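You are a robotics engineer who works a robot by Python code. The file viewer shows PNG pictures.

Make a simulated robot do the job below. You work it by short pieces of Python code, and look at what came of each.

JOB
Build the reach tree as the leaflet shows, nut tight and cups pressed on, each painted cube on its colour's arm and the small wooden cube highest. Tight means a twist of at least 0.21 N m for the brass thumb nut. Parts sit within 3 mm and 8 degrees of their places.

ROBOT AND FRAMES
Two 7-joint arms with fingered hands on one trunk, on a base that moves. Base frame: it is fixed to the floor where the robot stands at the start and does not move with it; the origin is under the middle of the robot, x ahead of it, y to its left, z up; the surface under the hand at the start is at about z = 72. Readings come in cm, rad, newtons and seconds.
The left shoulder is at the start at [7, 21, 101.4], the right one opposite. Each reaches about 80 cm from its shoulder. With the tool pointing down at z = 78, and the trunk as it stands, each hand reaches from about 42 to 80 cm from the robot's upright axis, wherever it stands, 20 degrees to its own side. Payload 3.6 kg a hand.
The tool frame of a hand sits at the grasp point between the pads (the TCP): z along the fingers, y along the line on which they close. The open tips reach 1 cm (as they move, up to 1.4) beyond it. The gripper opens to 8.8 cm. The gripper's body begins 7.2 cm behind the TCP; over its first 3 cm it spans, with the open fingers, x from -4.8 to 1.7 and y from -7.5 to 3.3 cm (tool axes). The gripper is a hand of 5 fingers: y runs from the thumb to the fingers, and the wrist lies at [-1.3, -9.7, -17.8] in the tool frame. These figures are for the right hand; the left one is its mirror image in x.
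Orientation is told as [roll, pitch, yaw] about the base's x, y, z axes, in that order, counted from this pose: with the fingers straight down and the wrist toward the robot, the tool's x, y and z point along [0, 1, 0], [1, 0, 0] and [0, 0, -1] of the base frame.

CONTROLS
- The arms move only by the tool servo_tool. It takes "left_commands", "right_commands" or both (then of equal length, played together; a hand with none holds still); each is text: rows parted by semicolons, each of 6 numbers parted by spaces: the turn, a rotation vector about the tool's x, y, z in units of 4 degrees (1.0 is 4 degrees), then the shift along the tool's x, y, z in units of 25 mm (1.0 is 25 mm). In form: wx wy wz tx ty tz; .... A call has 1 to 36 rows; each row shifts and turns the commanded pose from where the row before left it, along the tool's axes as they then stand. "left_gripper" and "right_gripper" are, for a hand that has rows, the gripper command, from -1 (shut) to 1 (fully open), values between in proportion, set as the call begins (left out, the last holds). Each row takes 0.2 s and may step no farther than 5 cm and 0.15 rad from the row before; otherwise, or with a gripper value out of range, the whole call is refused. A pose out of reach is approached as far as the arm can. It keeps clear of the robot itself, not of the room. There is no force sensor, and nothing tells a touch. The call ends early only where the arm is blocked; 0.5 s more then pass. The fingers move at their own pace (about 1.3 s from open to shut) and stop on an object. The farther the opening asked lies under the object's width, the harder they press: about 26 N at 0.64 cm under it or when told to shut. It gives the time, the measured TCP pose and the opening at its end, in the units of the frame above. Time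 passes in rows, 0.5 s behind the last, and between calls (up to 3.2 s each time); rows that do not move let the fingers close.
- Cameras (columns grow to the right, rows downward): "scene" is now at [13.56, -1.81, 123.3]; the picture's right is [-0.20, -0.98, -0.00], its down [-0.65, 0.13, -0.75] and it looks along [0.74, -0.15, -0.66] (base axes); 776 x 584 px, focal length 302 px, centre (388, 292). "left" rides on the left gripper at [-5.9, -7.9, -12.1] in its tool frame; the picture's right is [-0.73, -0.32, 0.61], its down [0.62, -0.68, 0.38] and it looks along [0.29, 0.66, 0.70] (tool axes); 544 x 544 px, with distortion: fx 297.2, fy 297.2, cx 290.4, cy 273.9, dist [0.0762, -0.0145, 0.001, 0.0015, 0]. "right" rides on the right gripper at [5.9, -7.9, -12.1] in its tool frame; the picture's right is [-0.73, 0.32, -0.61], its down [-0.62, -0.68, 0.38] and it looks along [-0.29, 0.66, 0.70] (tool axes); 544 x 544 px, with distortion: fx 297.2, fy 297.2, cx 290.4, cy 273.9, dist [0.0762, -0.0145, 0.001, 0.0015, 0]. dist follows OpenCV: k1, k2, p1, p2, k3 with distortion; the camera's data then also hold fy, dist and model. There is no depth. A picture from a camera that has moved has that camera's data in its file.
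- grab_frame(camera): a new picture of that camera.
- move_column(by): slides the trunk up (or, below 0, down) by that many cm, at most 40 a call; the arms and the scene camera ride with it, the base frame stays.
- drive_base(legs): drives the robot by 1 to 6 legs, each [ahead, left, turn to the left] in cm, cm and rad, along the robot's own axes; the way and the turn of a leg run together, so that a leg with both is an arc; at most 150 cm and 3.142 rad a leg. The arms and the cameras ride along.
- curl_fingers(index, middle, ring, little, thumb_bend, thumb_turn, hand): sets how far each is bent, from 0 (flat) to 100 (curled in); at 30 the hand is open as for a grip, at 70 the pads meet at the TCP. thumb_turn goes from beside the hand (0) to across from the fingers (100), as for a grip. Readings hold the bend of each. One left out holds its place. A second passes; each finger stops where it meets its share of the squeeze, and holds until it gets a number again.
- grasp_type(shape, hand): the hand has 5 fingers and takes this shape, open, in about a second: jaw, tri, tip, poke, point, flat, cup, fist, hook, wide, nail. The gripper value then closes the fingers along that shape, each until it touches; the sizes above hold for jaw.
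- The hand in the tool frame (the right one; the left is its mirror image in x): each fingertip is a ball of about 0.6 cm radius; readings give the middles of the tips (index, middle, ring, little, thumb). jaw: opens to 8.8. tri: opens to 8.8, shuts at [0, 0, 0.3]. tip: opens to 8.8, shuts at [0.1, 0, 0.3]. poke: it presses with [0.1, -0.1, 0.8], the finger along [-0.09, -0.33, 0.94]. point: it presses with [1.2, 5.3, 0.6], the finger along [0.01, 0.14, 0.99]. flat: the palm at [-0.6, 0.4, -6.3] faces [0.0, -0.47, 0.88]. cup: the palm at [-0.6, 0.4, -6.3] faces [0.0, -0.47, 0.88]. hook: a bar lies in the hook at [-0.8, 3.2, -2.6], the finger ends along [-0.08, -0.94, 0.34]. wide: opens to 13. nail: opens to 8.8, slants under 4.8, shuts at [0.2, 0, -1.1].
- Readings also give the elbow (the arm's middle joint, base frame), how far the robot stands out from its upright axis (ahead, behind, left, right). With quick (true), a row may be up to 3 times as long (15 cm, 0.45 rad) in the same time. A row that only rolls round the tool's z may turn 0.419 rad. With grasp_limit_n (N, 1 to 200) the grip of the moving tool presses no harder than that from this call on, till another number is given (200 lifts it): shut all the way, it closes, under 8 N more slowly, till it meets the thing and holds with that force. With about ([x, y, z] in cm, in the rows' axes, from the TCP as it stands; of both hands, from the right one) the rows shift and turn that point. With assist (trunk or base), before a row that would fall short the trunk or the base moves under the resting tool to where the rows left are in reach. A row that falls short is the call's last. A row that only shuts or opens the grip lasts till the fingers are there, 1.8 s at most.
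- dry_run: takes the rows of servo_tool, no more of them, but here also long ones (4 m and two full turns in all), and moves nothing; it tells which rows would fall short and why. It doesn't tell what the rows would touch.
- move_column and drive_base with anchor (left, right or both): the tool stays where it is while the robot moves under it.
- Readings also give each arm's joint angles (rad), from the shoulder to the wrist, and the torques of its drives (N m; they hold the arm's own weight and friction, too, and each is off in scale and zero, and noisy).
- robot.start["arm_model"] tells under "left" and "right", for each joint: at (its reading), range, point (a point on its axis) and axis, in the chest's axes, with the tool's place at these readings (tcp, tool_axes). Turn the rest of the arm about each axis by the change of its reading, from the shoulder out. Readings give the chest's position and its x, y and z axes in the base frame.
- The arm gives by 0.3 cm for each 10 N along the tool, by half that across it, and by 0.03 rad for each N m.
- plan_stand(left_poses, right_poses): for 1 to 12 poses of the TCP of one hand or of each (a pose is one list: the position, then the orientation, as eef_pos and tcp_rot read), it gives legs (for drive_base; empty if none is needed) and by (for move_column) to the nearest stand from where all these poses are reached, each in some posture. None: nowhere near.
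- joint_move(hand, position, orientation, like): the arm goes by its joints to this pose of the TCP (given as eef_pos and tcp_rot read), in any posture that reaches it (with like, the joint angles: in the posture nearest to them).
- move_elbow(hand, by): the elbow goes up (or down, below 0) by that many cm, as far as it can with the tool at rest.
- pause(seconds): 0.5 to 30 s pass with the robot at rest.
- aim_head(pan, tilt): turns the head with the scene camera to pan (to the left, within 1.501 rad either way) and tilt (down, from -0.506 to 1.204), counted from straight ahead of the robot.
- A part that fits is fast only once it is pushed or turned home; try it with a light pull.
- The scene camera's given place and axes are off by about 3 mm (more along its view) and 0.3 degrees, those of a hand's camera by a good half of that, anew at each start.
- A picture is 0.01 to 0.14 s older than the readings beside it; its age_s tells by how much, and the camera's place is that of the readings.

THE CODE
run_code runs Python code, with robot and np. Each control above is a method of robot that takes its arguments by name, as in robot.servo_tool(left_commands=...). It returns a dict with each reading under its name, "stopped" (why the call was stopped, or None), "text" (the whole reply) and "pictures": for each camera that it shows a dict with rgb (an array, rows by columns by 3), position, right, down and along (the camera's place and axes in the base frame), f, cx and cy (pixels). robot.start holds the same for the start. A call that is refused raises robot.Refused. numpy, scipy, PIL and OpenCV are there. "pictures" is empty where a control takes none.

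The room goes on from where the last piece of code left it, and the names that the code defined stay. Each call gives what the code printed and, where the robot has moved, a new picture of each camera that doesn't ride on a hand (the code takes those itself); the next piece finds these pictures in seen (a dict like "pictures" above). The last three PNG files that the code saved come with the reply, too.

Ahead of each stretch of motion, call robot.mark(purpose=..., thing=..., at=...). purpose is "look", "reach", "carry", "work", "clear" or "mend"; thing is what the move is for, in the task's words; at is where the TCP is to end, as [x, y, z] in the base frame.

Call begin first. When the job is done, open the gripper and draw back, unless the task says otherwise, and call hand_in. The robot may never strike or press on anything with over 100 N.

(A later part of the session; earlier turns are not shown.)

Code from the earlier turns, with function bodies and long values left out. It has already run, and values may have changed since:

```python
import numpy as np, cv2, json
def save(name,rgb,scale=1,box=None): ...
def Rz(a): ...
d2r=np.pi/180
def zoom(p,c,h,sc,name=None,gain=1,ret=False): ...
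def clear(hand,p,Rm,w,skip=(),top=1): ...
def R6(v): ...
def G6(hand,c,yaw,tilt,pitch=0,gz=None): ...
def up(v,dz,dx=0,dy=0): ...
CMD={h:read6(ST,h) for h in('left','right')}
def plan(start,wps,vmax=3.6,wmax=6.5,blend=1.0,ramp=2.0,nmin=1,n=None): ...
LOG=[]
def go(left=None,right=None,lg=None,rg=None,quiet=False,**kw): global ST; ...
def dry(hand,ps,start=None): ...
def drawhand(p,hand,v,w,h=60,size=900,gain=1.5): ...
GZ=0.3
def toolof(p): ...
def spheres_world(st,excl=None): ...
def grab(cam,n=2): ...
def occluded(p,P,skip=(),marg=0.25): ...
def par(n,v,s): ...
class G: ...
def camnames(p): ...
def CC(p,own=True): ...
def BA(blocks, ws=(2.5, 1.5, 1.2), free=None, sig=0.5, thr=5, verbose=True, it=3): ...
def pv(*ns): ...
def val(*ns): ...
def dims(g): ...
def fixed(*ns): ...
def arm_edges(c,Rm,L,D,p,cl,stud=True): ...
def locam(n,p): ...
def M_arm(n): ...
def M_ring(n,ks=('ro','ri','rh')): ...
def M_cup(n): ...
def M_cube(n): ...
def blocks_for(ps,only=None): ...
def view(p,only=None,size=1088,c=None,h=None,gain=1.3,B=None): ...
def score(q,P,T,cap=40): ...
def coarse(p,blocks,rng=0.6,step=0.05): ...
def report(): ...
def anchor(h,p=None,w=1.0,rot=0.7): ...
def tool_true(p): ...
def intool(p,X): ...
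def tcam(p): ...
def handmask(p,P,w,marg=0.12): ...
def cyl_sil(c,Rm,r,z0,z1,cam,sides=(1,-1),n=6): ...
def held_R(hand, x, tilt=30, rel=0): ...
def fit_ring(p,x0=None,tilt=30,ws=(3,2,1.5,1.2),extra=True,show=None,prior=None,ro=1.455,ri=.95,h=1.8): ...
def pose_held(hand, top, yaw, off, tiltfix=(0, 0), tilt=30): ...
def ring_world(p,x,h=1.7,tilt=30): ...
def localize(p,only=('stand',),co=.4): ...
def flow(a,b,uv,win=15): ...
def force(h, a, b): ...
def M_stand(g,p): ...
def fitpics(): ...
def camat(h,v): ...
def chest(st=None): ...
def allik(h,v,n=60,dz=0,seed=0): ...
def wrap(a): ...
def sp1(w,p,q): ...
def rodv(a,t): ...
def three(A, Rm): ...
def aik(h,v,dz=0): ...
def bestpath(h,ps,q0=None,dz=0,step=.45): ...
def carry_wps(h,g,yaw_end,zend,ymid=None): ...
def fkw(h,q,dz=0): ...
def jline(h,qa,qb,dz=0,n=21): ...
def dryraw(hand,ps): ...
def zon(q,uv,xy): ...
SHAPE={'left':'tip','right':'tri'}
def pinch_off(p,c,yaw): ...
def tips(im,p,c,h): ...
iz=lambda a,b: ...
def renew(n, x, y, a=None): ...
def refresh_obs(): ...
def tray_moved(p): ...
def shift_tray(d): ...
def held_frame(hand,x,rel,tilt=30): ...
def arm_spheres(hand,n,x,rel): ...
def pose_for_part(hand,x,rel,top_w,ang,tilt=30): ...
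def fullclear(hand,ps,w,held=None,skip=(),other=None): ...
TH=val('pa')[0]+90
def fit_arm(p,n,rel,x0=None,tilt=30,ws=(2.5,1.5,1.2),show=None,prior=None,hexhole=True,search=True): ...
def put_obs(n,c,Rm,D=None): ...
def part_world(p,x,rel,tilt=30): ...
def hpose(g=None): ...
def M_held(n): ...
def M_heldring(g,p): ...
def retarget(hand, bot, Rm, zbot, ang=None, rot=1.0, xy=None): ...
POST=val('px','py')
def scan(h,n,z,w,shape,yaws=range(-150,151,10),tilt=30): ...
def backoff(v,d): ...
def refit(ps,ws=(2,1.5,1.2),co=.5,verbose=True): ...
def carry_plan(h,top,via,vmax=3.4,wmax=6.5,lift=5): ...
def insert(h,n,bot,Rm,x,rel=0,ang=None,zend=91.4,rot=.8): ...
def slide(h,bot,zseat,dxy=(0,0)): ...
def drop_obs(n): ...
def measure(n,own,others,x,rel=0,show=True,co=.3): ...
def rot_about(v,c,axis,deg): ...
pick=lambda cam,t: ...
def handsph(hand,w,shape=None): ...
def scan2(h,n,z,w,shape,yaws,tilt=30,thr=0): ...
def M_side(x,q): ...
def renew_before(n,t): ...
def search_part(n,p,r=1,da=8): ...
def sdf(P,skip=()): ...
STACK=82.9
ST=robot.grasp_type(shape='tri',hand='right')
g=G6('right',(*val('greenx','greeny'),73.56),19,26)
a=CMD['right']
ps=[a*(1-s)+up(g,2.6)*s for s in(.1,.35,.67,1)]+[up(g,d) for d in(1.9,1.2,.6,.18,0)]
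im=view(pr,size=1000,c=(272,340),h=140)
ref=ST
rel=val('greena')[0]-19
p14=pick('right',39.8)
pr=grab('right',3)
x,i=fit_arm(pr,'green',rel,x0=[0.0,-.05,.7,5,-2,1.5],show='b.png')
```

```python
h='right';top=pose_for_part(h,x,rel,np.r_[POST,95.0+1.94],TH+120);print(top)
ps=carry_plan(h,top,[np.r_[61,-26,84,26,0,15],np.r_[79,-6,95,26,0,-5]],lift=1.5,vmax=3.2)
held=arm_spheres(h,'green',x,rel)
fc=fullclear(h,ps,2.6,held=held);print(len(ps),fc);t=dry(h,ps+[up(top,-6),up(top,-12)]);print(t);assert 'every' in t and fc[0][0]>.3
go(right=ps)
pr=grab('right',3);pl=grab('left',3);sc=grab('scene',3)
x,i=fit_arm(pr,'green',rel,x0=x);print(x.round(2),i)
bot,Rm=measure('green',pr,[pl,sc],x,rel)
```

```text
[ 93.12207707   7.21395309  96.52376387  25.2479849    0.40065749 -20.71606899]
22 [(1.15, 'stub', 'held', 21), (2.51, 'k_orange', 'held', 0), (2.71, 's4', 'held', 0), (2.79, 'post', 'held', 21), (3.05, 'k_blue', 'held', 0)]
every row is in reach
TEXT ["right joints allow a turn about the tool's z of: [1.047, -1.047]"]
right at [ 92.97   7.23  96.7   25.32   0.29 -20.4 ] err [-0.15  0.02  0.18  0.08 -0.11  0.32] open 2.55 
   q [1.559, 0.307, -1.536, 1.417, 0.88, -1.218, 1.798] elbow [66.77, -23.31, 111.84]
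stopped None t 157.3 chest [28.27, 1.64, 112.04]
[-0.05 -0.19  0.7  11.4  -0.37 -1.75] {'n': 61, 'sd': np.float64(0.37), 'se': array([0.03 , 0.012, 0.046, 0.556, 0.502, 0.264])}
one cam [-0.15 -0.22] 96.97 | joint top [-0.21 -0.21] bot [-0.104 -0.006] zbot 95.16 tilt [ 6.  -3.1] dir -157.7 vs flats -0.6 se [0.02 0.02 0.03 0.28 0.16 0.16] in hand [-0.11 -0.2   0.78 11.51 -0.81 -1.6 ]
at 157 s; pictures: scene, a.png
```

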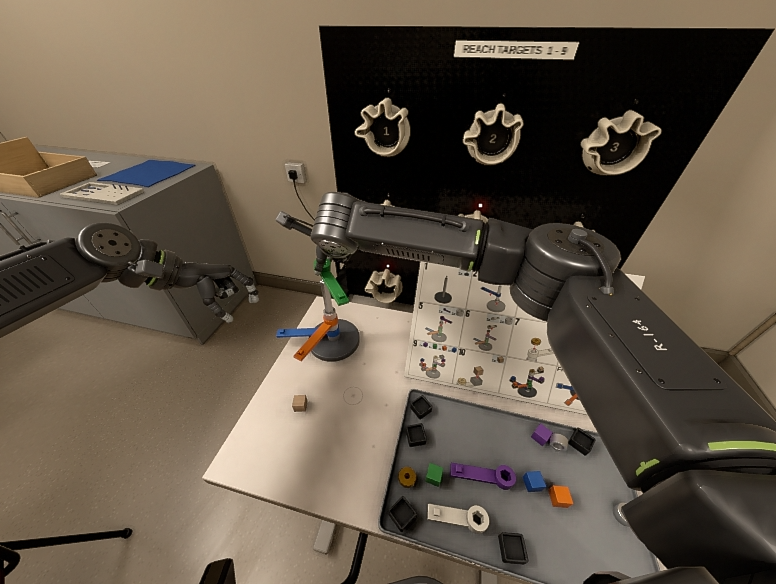

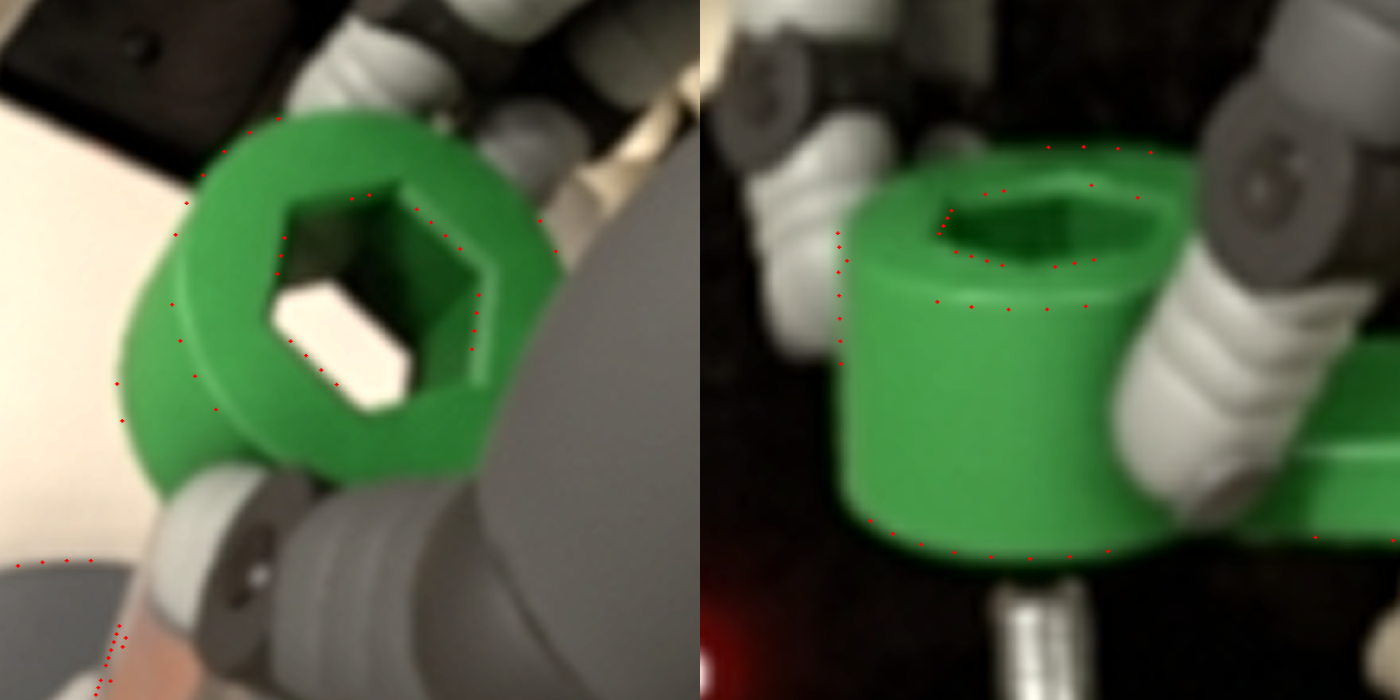

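```python
x=measure.x.copy()
for zb in(88,85,82.9):
    t=retarget('right',bot,Rm,zb,TH+120,1.0);print(t.round(2),clear('right',t[:3],R6(t),2.55,top=3),[ (round(float((sdf(t[:3]+o[None,:3]@R6(t).T)['post']-o[3])[0]),2),l) for o,l in zip(*handsph('right',2.55)) if l in('palm','curled') and (sdf(t[:3]+o[None,:3]@R6(t).T)['post']-o[3])[0]<.6])
t1=retarget('right',bot,Rm,93.6,TH+120,1.0)
go(right=plan(CMD['right'],[t1],vmax=.6,wmax=2.5,ramp=1))
pr=grab('right',3);pl=grab('left',3);sc=grab('scene',3)
x,i=fit_arm(pr,'green',rel,x0=x);print(x.round(2),i)
bot,Rm=measure('green',pr,[pl,sc],x,rel)
```

```text
[ 93.3    7.36  89.36  18.59   1.14 -19.97] [(0.3, 'post', 'index'), (1.57, 'stub', 'palm'), (5.06, 't_s3', 'nail')] []
[ 93.3    7.36  86.36  18.59   1.14 -19.97] [(0.03, 'stub', 'palm'), (0.3, 'post', 'index'), (2.09, 't_s3', 'nail')] [(0.32, 'palm'), (0.6, 'palm')]
[ 93.3    7.36  84.26  18.59   1.14 -19.97] [(-0.49, 'post', 'palm'), (0.04, 'stub', 'palm'), (0.31, 't_s3', 'nail')] [(-0.08, 'palm'), (-0.49, 'palm'), (0.17, 'palm')]
TEXT ["right joints allow a turn about the tool's z of: [0.873, -1.047]"]
right at [ 93.12   7.39  95.    18.85   1.03 -19.77] err [-0.18  0.03  0.04  0.26 -0.11  0.2 ] open 2.55 
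   q [1.567, 0.241, -1.585, 1.321, 0.929, -1.248, 1.719] elbow [66.76, -21.48, 111.98]
stopped None t 158.6 chest [28.16, 1.63, 112.39]
[-0.09 -0.24  0.73 12.17 -0.69 -1.59] {'n': 63, 'sd': np.float64(0.23), 'se': array([0.017, 0.007, 0.026, 0.293, 0.276, 0.146])}
one cam [-0.11 -0.01] 95.37 | joint top [-0.11 -0.01] bot [-0.111  0.007] zbot 93.45 tilt [0.5 0.1] dir -157.1 vs flats 0.0 se [0.02 0.02 0.03 0.29 0.2  0.15] in hand [-0.1  -0.23  0.71 11.65 -0.64 -1.66]
at 159 s; pictures: scene, a.png
```

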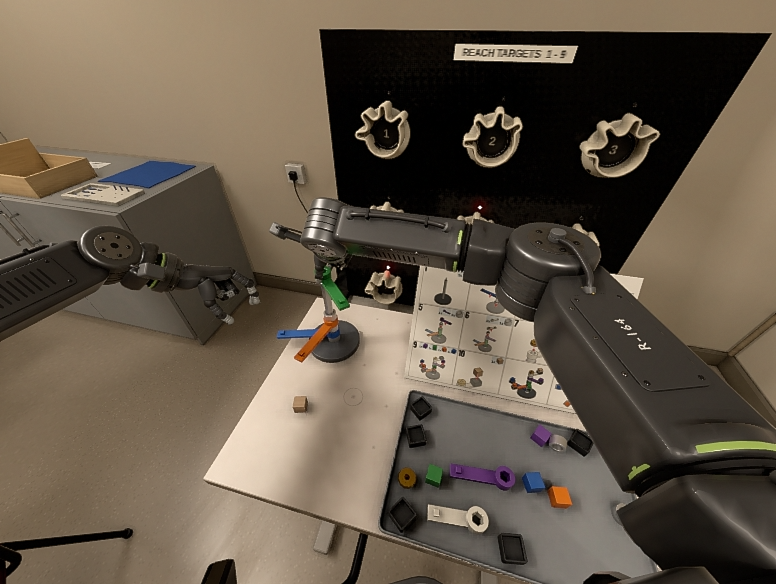

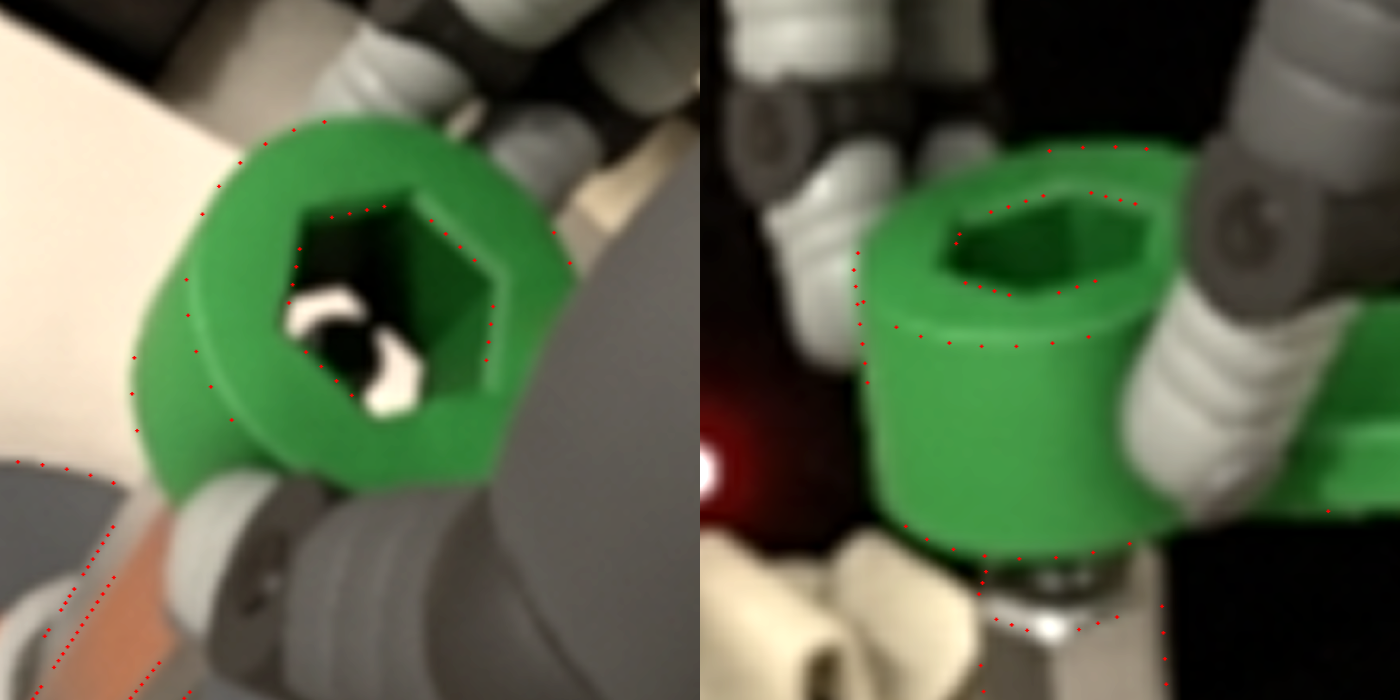

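```python
x=measure.x.copy();ref=ST
t1=retarget('right',bot,Rm,92.9,TH+120,.8);t3=retarget('right',bot,Rm,91.3,TH+120,.8)
go(right=[t1]+plan(t1,[t3],vmax=.4,ramp=.01));print('F',force('right',ref,ST))
pr=grab('right',3);pl=grab('left',3)
bot,Rm=measure('green',pr,[pl],x,rel)
```

```text
TEXT ["right joints allow a turn about the tool's z of: [0.873, -1.047]"]
right at [ 93.27   7.31  92.8   18.28   1.03 -19.77] err [-0.14 -0.06 -0.01  0.04  0.07  0.21] open 2.55 
   q [1.534, 0.232, -1.599, 1.302, 0.901, -1.229, 1.726] elbow [66.71, -21.34, 111.07]
stopped None t 160.2 chest [28.17, 1.68, 112.35]
F [-1.1 -0.1  0.8]
one cam [ 0.06 -0.  ] 93.23 | joint top [0.03 0.01] bot [0.037 0.009] zbot 91.39 tilt [ 0.1 -0.1] dir -157.1 vs flats -0.0 se [0.02 0.02 0.04 0.31 0.22 0.19] in hand [-0.14 -0.24  0.78 11.9  -0.9  -1.74]
at 160 s; pictures: scene, a.png
```

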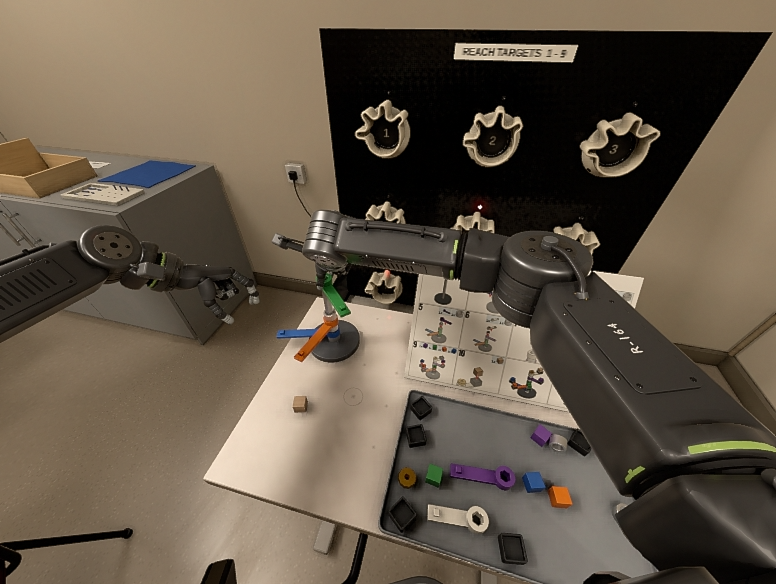

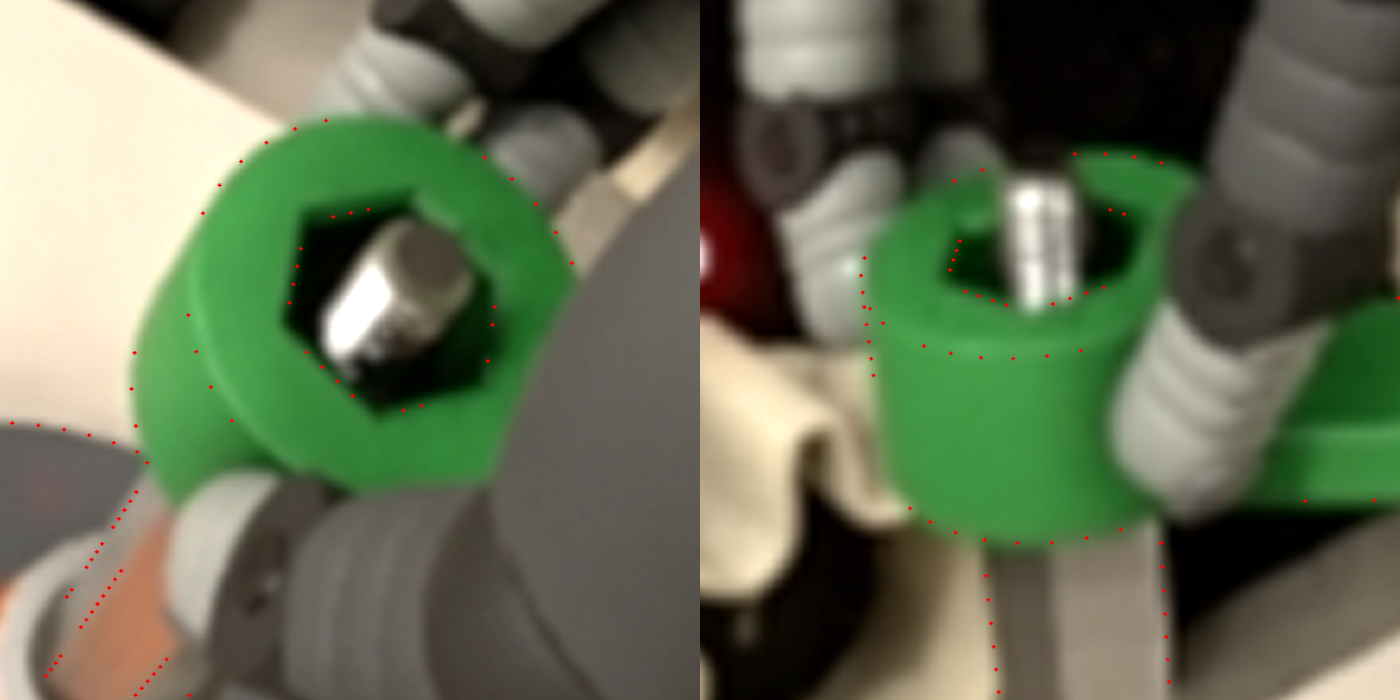

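```python
x=measure.x.copy();ref=ST;a=CMD['right'];ax=R6(a)[:,1];c=a[:3]+R6(a)@[0,0,GZ]
w1=up(a,90.1-bot[2]);w2=up(rot_about(a,c,ax,7),86.8-bot[2],-.02,0);print(w2)
ps=plan(a,[w1,w2],vmax=.8,wmax=1.4,blend=.5,ramp=1.5);print(len(ps))
go(right=ps);print('F',force('right',ref,ST),ST['right_fingertips'])
pr=grab('right',3);pl=grab('left',3)
x0=x.copy();x0[3]-=6;x0[1]+=.07
x,i=fit_arm(pr,'green',rel,x0=x0,hexhole=False);print(x.round(2),i)
bot,Rm=measure('green',pr,[pl],x,rel)
save('b.png',np.hstack([pl['rgb'],pr['rgb']]),1.3)
```

```text
[ 93.37658899   7.33491478  88.21156305  25.23357428   0.96030547 -19.97537292]
9
TEXT ["right joints allow a turn about the tool's z of: [1.047, -1.047]"]
right at [ 93.27   7.25  88.34  25.1    1.03 -19.94] err [-0.11 -0.08  0.13 -0.14  0.07  0.04] open 2.54 
   q [1.419, 0.284, -1.6, 1.349, 0.763, -1.093, 1.847] elbow [66.69, -22.99, 107.75]
stopped None t 162.6 chest [28.14, 1.68, 112.35]
F [1.7 0.6 0.9] [[0.82, 1.98, 0.25], [-0.7, 2.03, 0.16], [-2.07, -0.41, -5.53], [-3.17, -0.55, -6.04], [-0.06, -1.94, 0.19]]
[-0.   -0.17  0.71  7.92  2.87 -0.54] {'n': 33, 'sd': np.float64(0.22), 'se': array([0.032, 0.014, 0.047, 0.517, 0.32 , 0.227])}
one cam [ 0.11 -0.07] 88.72 | joint top [ 0.06 -0.06] bot [0.023 0.073] zbot 86.87 tilt [3.9 1.1] dir -156.1 vs flats 0.9 se [0.02 0.01 0.04 0.4  0.29 0.21] in hand [-0.05 -0.19  0.81  8.29  1.38 -0.43]
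at 163 s; pictures: scene, a.png, b.png
```

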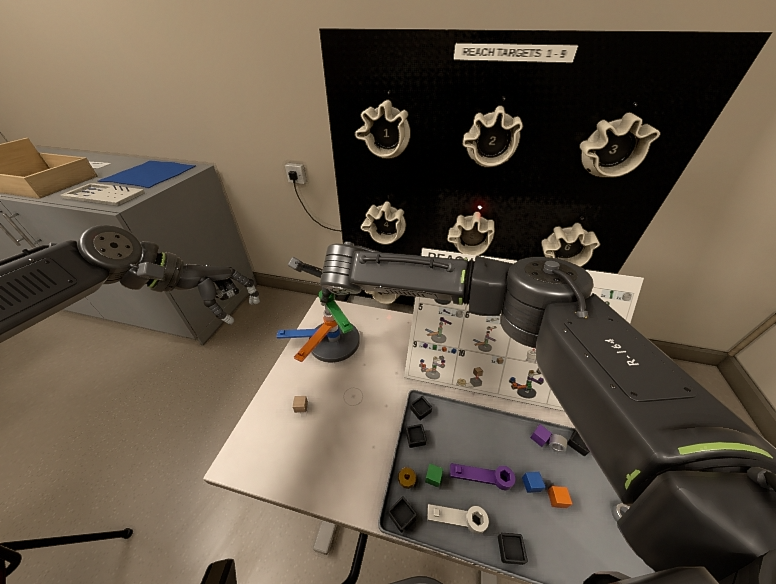

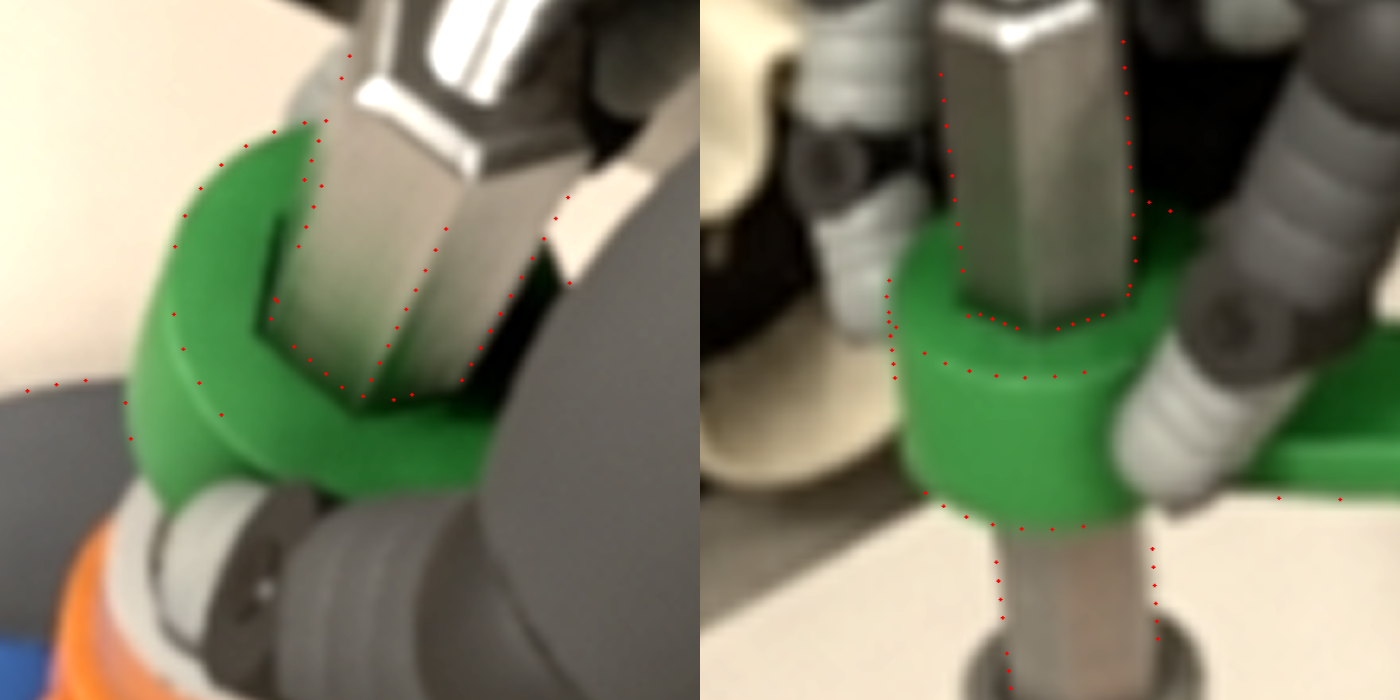

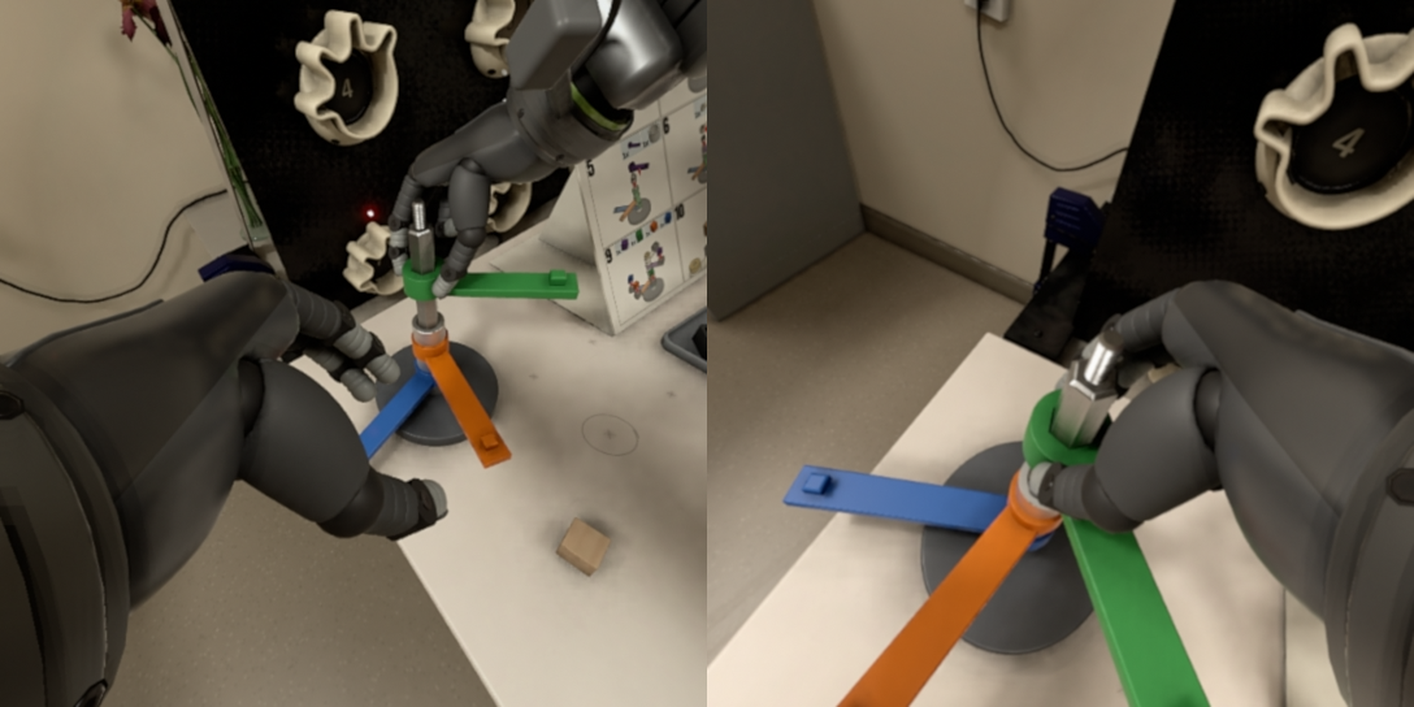

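```python
x=measure.x.copy();a=CMD['right'];end=up(a,82.9-.12-bot[2],-.03,0)
print([ (round(float((min(sdf(end[:3]+o[None,:3]@R6(end).T)[k][0] for k in('post','stub'))-o[3])),2),l) for o,l in zip(*handsph('right',2.55)) if l in('palm','curled') and (min(sdf(end[:3]+o[None,:3]@R6(end).T)[k][0] for k in('post','stub'))-o[3])<.8])
ref=ST;go(right=plan(a,[end],vmax=.9,ramp=2.5));print('F',force('right',ref,ST))
pr=grab('right',3);pl=grab('left',3)
bot,Rm=measure('green',pr,[pl],x,rel)
save('b.png',np.hstack([pl['rgb'],pr['rgb']]),1.3)
```

```text
[(0.58, 'palm'), (0.39, 'palm')]
TEXT ["right joints allow a turn about the tool's z of: [1.047, -1.92]"]
right at [ 93.26   7.47  84.52  25.1    1.03 -19.88] err [-0.09  0.14  0.4  -0.14  0.07  0.09] open 2.56 
   q [1.363, 0.267, -1.637, 1.304, 0.703, -1.03, 1.883] elbow [65.97, -22.45, 105.88]
stopped None t 164.6 chest [28.1, 1.72, 112.18]
F [ 0.9 -1.5  4. ]
one cam [ 0.01 -0.07] 84.94 | joint top [ 0.01 -0.04] bot [-0.039  0.059] zbot 83.1 tilt [3.  1.6] dir -157.4 vs flats -0.3 se [0.02 0.01 0.04 0.45 0.33 0.23] in hand [-0.04 -0.18  0.92  7.23  1.62 -1.8 ]
at 165 s; pictures: scene, a.png, b.png
```

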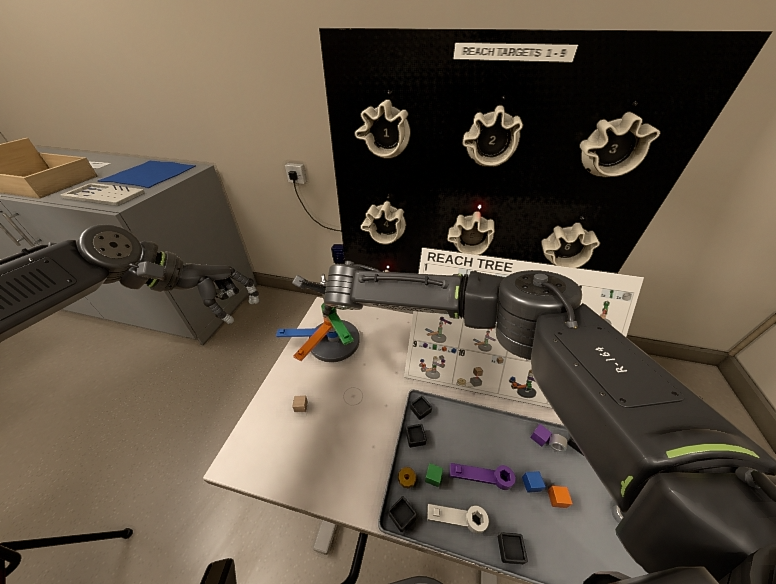

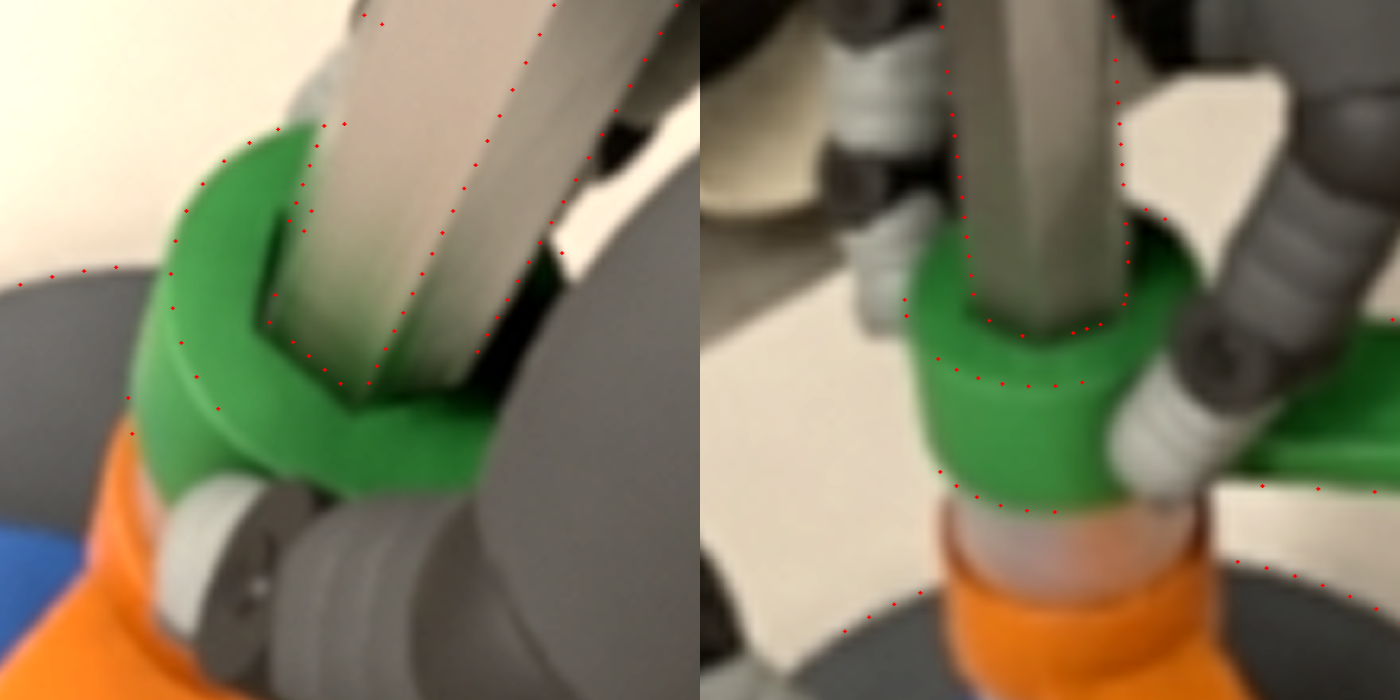

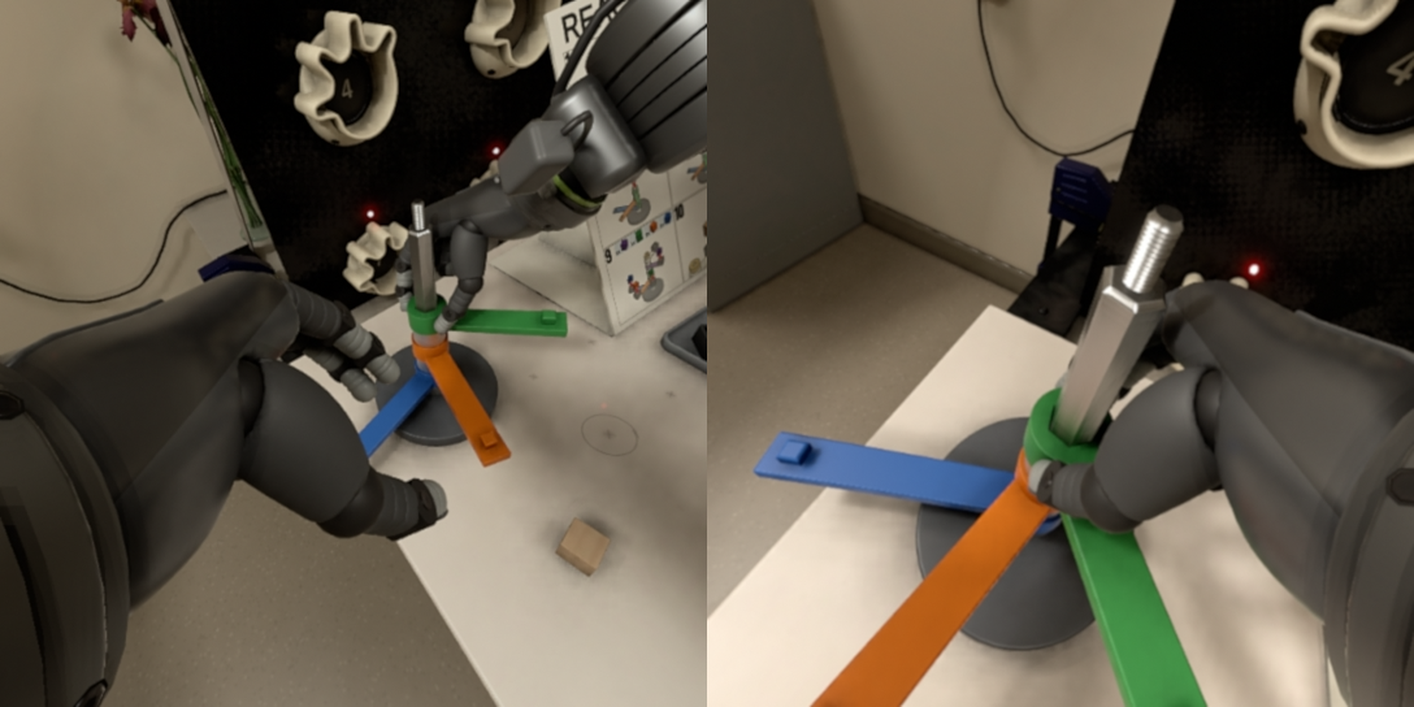

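```python
put_obs('green',np.r_[POST,83.0],Rz((TH+120)*d2r))
h='right'
scan2('right','s4',73.36,3.8,'tip',range(-60,151,10),27,thr=.3)
a=CMD[h];b=backoff(a,6)
for yaw in(10,25,40,55):
    g=G6(h,(*val('s4x','s4y'),73.33),yaw,27);pre=up(g,4)
    ps=plan(a,[b,np.r_[79,-6,93,27,0,0],np.r_[57,-31,85,27,0,max(yaw,20)],pre],blend=.9,ramp=2.5)
    top=pose_held(h,np.r_[POST,94.9+1.74],15,[-.1,-.1,.72],tilt=27)
    back=plan(g,[up(g,5),np.r_[59,-27,83,27,0,max(yaw,20)],np.r_[79,-6,94,27,0,15],up(top,2,-2,-1),top,up(top,-10)],vmax=5,wmax=8,blend=.8,ramp=.1)
    print(yaw,len(ps),len(back),fullclear(h,ps,4.4,skip=('green_hub',))[:3]);print(dry(h,ps+[g]+back))
    o,c=bestpath(h,ps+[g]+back,np.array(ST['right_joint angles']));print(c,None if o is None else (o[len(ps)].round(2),o[:,-1].min().round(2),np.abs(np.diff(o[:,:7],axis=0)).max().round(2)))
```

```text
right s4 tip 73.36 27  -50:0.49(rim3/ind) -40:0.86(rim3/ind) -30:1.28(rim3/ind) -20:1.29(rim3/thu) -10:0.86(rim3/thu) 0:0.48(rim3/thu) 130:0.38(rim3/thu) 140:0.79(rim3/thu) 150:1.23(rim3/thu)
10 23 17 [(0.32, 'green_bar', 'thumb', 0), (0.71, 'post', 'palm', 0), (1.23, 'stub', 'palm', 0)]
every row is in reach
17.56 (array([  1.85,   2.4 ,  -2.4 ,   1.88,   2.07,  -0.8 ,  -0.86,  17.92, -42.2 , 104.29,   0.17]), np.float64(0.12), np.float64(0.35))
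25 23 17 [(0.32, 'green_bar', 'thumb', 0), (0.71, 'post', 'palm', 0), (1.23, 'stub', 'palm', 0)]
every row is in reach
18.24 (array([  1.96,   2.33,  -2.41,   1.79,   2.04,  -1.03,  -0.99,  20.28, -43.34, 102.79,   0.15]), np.float64(0.04), np.float64(0.35))
40 23 17 [(0.32, 'green_bar', 'thumb', 0), (0.71, 'post', 'palm', 0), (1.23, 'stub', 'palm', 0)]
every row is in reach
20.01 (array([  1.72,   2.03,  -2.44,   1.72,   2.34,  -0.97,  -1.31,  26.59, -47.72, 108.3 ,   0.13]), np.float64(0.13), np.float64(0.37))
55 23 17 [(0.32, 'green_bar', 'thumb', 0), (0.71, 'post', 'palm', 0), (1.23, 'stub', 'palm', 0)]
every row is in reach
broken at 21/41 None
at 165 s; pictures: scene
```

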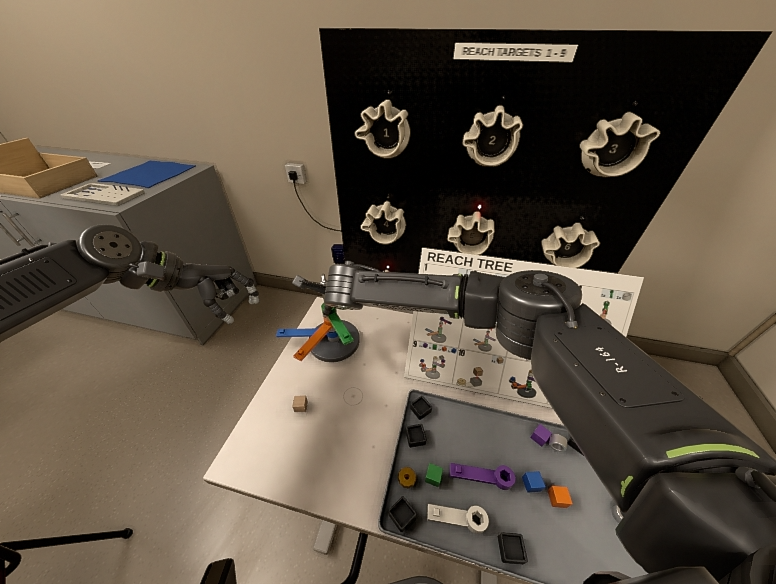

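```python
for yaw in(-10,-5):
    g=G6(h,(*val('s4x','s4y'),73.33),yaw,27);pre=up(g,4)
    ps=plan(a,[b,np.r_[79,-6,93,27,0,0],np.r_[58,-30,84,27,0,12],up(pre,2),pre],blend=.9,ramp=2.5)
    top=pose_held(h,np.r_[POST,94.9+1.74],15,[-.1,-.1,.72],tilt=27)
    back=plan(g,[up(g,5),np.r_[59,-29,82,27,0,12],np.r_[79,-6,94,27,0,15],up(top,2,-2,-1),top,up(top,-10)],vmax=5,wmax=8,blend=.8,ramp=.1)
    print(yaw,len(ps),len(back),fullclear(h,ps,4.4,skip=('green_hub',))[:3]);print(dry(h,ps+[g]+back));print(dry(h,ps+[g]))
    o,c=bestpath(h,ps+[g]+back,np.array(ST['right_joint angles']));print(c,None if o is None else (o[len(ps)].round(2),o[:,-1].min().round(2),np.abs(np.diff(o[:,:7],axis=0)).max().round(2)))
```

```text
-10 23 17 [(0.32, 'green_bar', 'thumb', 0), (0.71, 'post', 'palm', 0), (1.23, 'stub', 'palm', 0)]
every row is in reach
every row is in reach
17.09 (array([  1.71,   2.44,  -2.43,   2.  ,   2.09,  -0.43,  -0.66,  15.91, -41.29, 107.03,   0.12]), np.float64(0.09), np.float64(0.34))
-5 23 17 [(0.32, 'green_bar', 'thumb', 0), (0.71, 'post', 'palm', 0), (1.23, 'stub', 'palm', 0)]
every row is in reach
every row is in reach
17.34 (array([  1.72,   2.41,  -2.42,   1.97,   2.14,  -0.5 ,  -0.75,  16.64, -41.91, 106.96,   0.14]), np.float64(0.09), np.float64(0.34))
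at 165 s; pictures: scene
```

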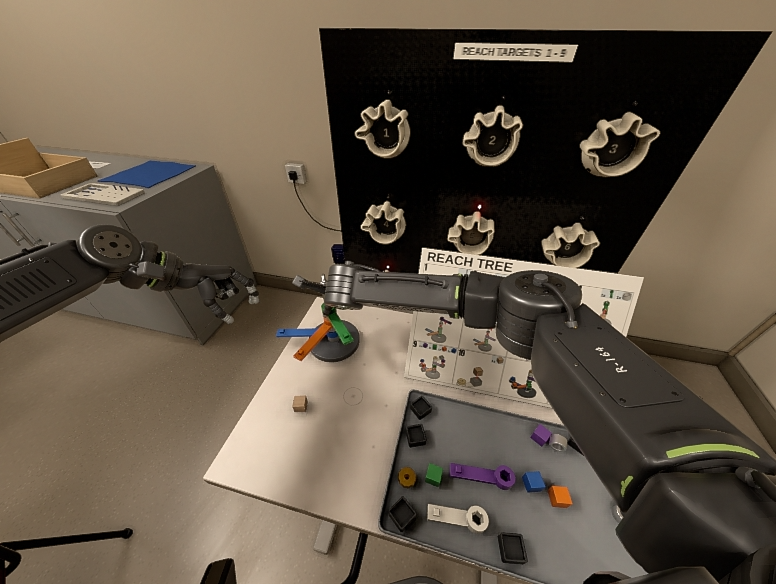

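```python
yaw=-10;g=G6(h,(*val('s4x','s4y'),73.33),yaw,27);pre=up(g,4)
ps=plan(a,[b,np.r_[79,-6,93,27,0,0],np.r_[58,-30,84,27,0,12],up(pre,2),pre],blend=.9,ramp=2.5)
robot.mark(purpose='clear',thing='green arm',at=list(b[:3]))
go(right=[CMD['right']],rg=4.4,quiet=True)
STACK=85.0
robot.mark(purpose='reach',thing='spacer',at=list(g[:3]))
go(right=ps)
ST=robot.grasp_type(shape='tip',hand='right');SHAPE['right']='tip'
pr=grab('right',3);pl=grab('left',3);sc=grab('scene',3)
refit([pr,sc,pl]);print(val('s4x','s4y'),val('k_orangex','k_orangey','k_orangea'),val('k_purplex','k_purpley','k_purplea'),val('c5x','c5y','c5a'))
im=view(pr,size=1088,c=(272,272),h=272);save('a.png',tips(im,pr,(272,272),272))
save('b.png',pl['rgb'],1.5)
```

```text
TEXT ["right joints allow a turn about the tool's z of: [1.047, -1.92]"]
TEXT ["right joints allow a turn about the tool's z of: [0.873, -2.443]"]
right at [ 48.93 -40.36  77.72  27.39   0.06  -9.8 ] err [-0.2  -0.22  0.12  0.39  0.06  0.2 ] open 4.42 
   q [1.503, 2.45, -2.241, 2.131, 2.197, -0.429, -0.642] elbow [15.59, -41.96, 110.84]
stopped None t 172.0 chest [27.98, 1.34, 111.0]
BA n 1173 sd 0.247
right own [ 0.06 -0.04 -0.02 -0.04  0.02 -0.02] tool [ 49.16 -40.39  77.62  27.41  -0.02  -9.89] cmd [ 49.13 -40.14  77.6   27.     0.   -10.  ]
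left own [0.05 0.03 0.02 0.09 0.01 0.12] tool [ 84.96  21.89  94.11 -29.89   0.09 -34.66] cmd [ 85.  22.  94. -30.   0. -35.]
[ 49.14282663 -39.98519923] [ 52.85441729 -30.62267124 -11.81858358] [ 62.98122977 -32.72800809  34.99897912] [ 60.92078315 -39.98996147  37.31630311]
at 173 s; pictures: scene, a.png, b.png
```

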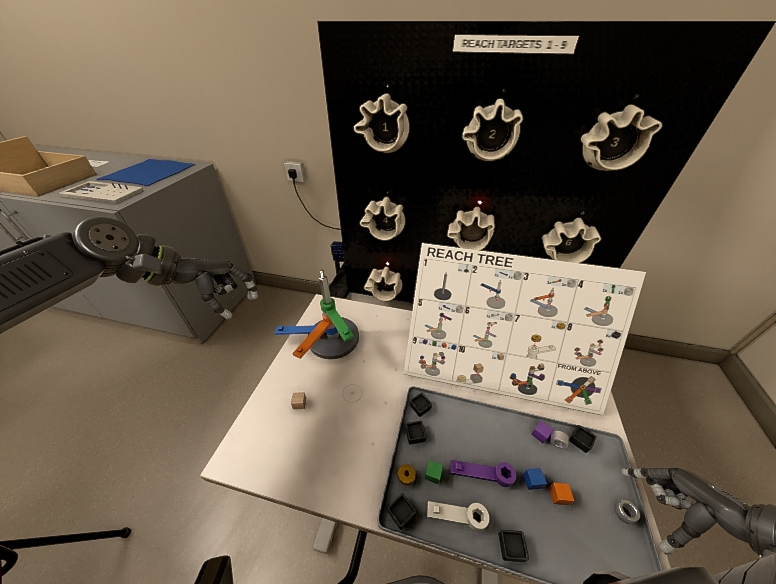

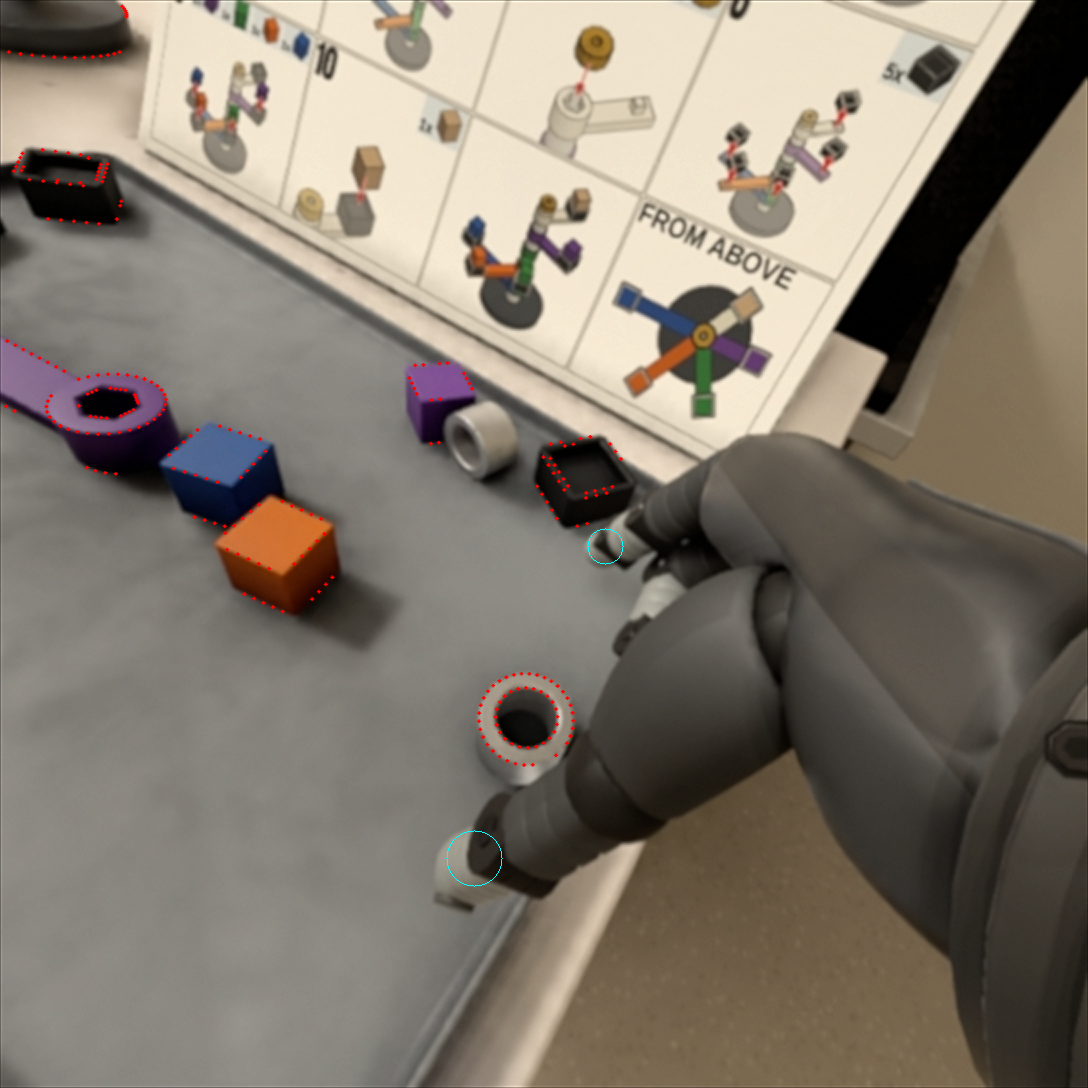

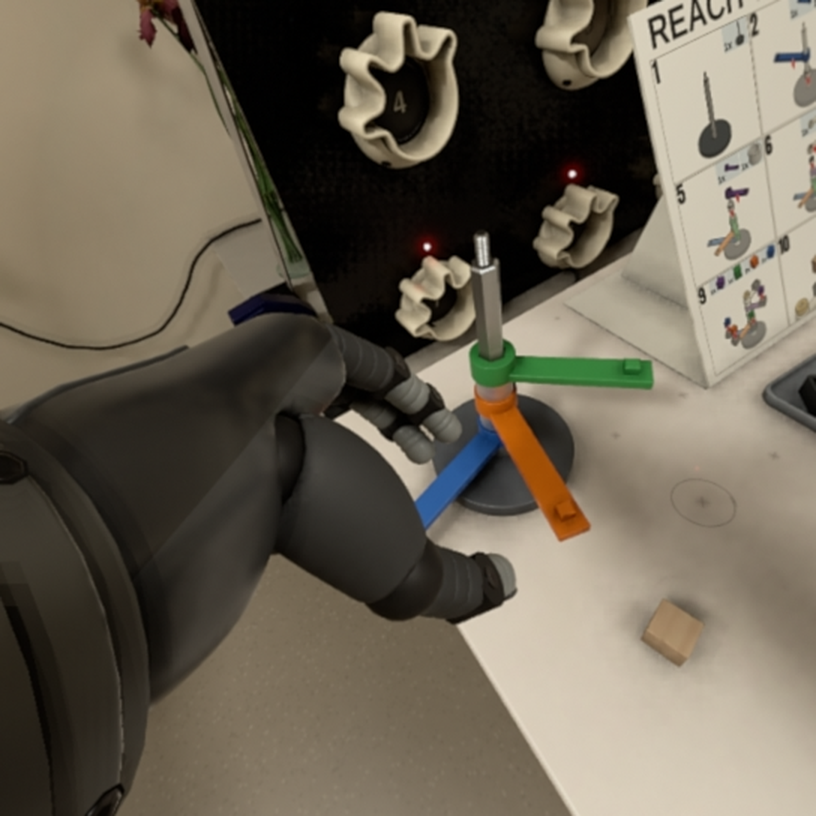

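```python
p_side=pr
def descend(h,g,w,z1=2.6):
    a=CMD[h];ref=ST
    ps=[a*(1-s)+up(g,z1)*s for s in(.1,.35,.67,1)]+[up(g,d*z1/2.6) for d in(1.9,1.2,.6,.18,0)]
    go(**{h:ps,h[0]+'g':w});print('F',force(h,ref,ST))
anchor('right',pr)
g=G6('right',(*val('s4x','s4y'),73.3),-10,27);print(clear('right',g[:3],R6(g),3.9,top=4))
descend('right',g,3.9)
pr=grab('right',3);pr['zlo']=STACK+.4
localize(pr,only=('k_blue','c5','c1','k_orange','purple','k_purple'))
print(pinch_off(pr,np.r_[val('s4x','s4y'),74.1],-10),ST['right_fingertips'])
x,i=fit_ring(pr,tilt=27,h=1.68);print(x.round(2),i)
im=view(pr,size=1000,c=(272,320),h=140);save('a.png',tips(im,pr,(272,320),140))
```

```text
anchor right [-0.04 -0.23  0.06  0.4   0.01  0.14]
[(0.36, 'table', 'nail'), (0.49, 's4', 'thumb'), (0.83, 'rim3', 'thumb'), (5.56, 'c5', 'index')]
TEXT ["right joints allow a turn about the tool's z of: [0.873, -1.396]"]
right at [ 49.07 -40.01  73.64  26.87   0.    -9.8 ] err [-0.05  0.11  0.07 -0.13  0.    0.2 ] open 3.98 
   q [1.616, 2.417, -2.398, 2.054, 2.164, -0.379, -0.696] elbow [16.06, -42.47, 107.82]
stopped None t 175.4 chest [27.98, 1.33, 111.0]
F [-2.7 -1.4  3.7]
loc n 183 sd 0.31 own [ 0.02 -0.14  0.    0.04 -0.07 -0.01] tool [ 49.12 -39.96  73.49  26.94  -0.    -9.92] cmd [ 49.12 -40.12  73.57  27.     0.   -10.  ]
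[ 0.03 -0.16  0.88] [[0.03, 2.48, 0.39], [-0.77, -0.33, -3.92], [-2.11, -0.64, -4.61], [-3.03, -0.57, -5.14], [0.02, -2.54, 0.17]]
[ 0.37 -0.08  0.23 -2.28 -3.43] {'n': 99, 'sd': np.float64(0.37), 'se': array([0.03 , 0.008, 0.05 , 0.547, 0.371])}
at 175 s; pictures: scene, a.png
```

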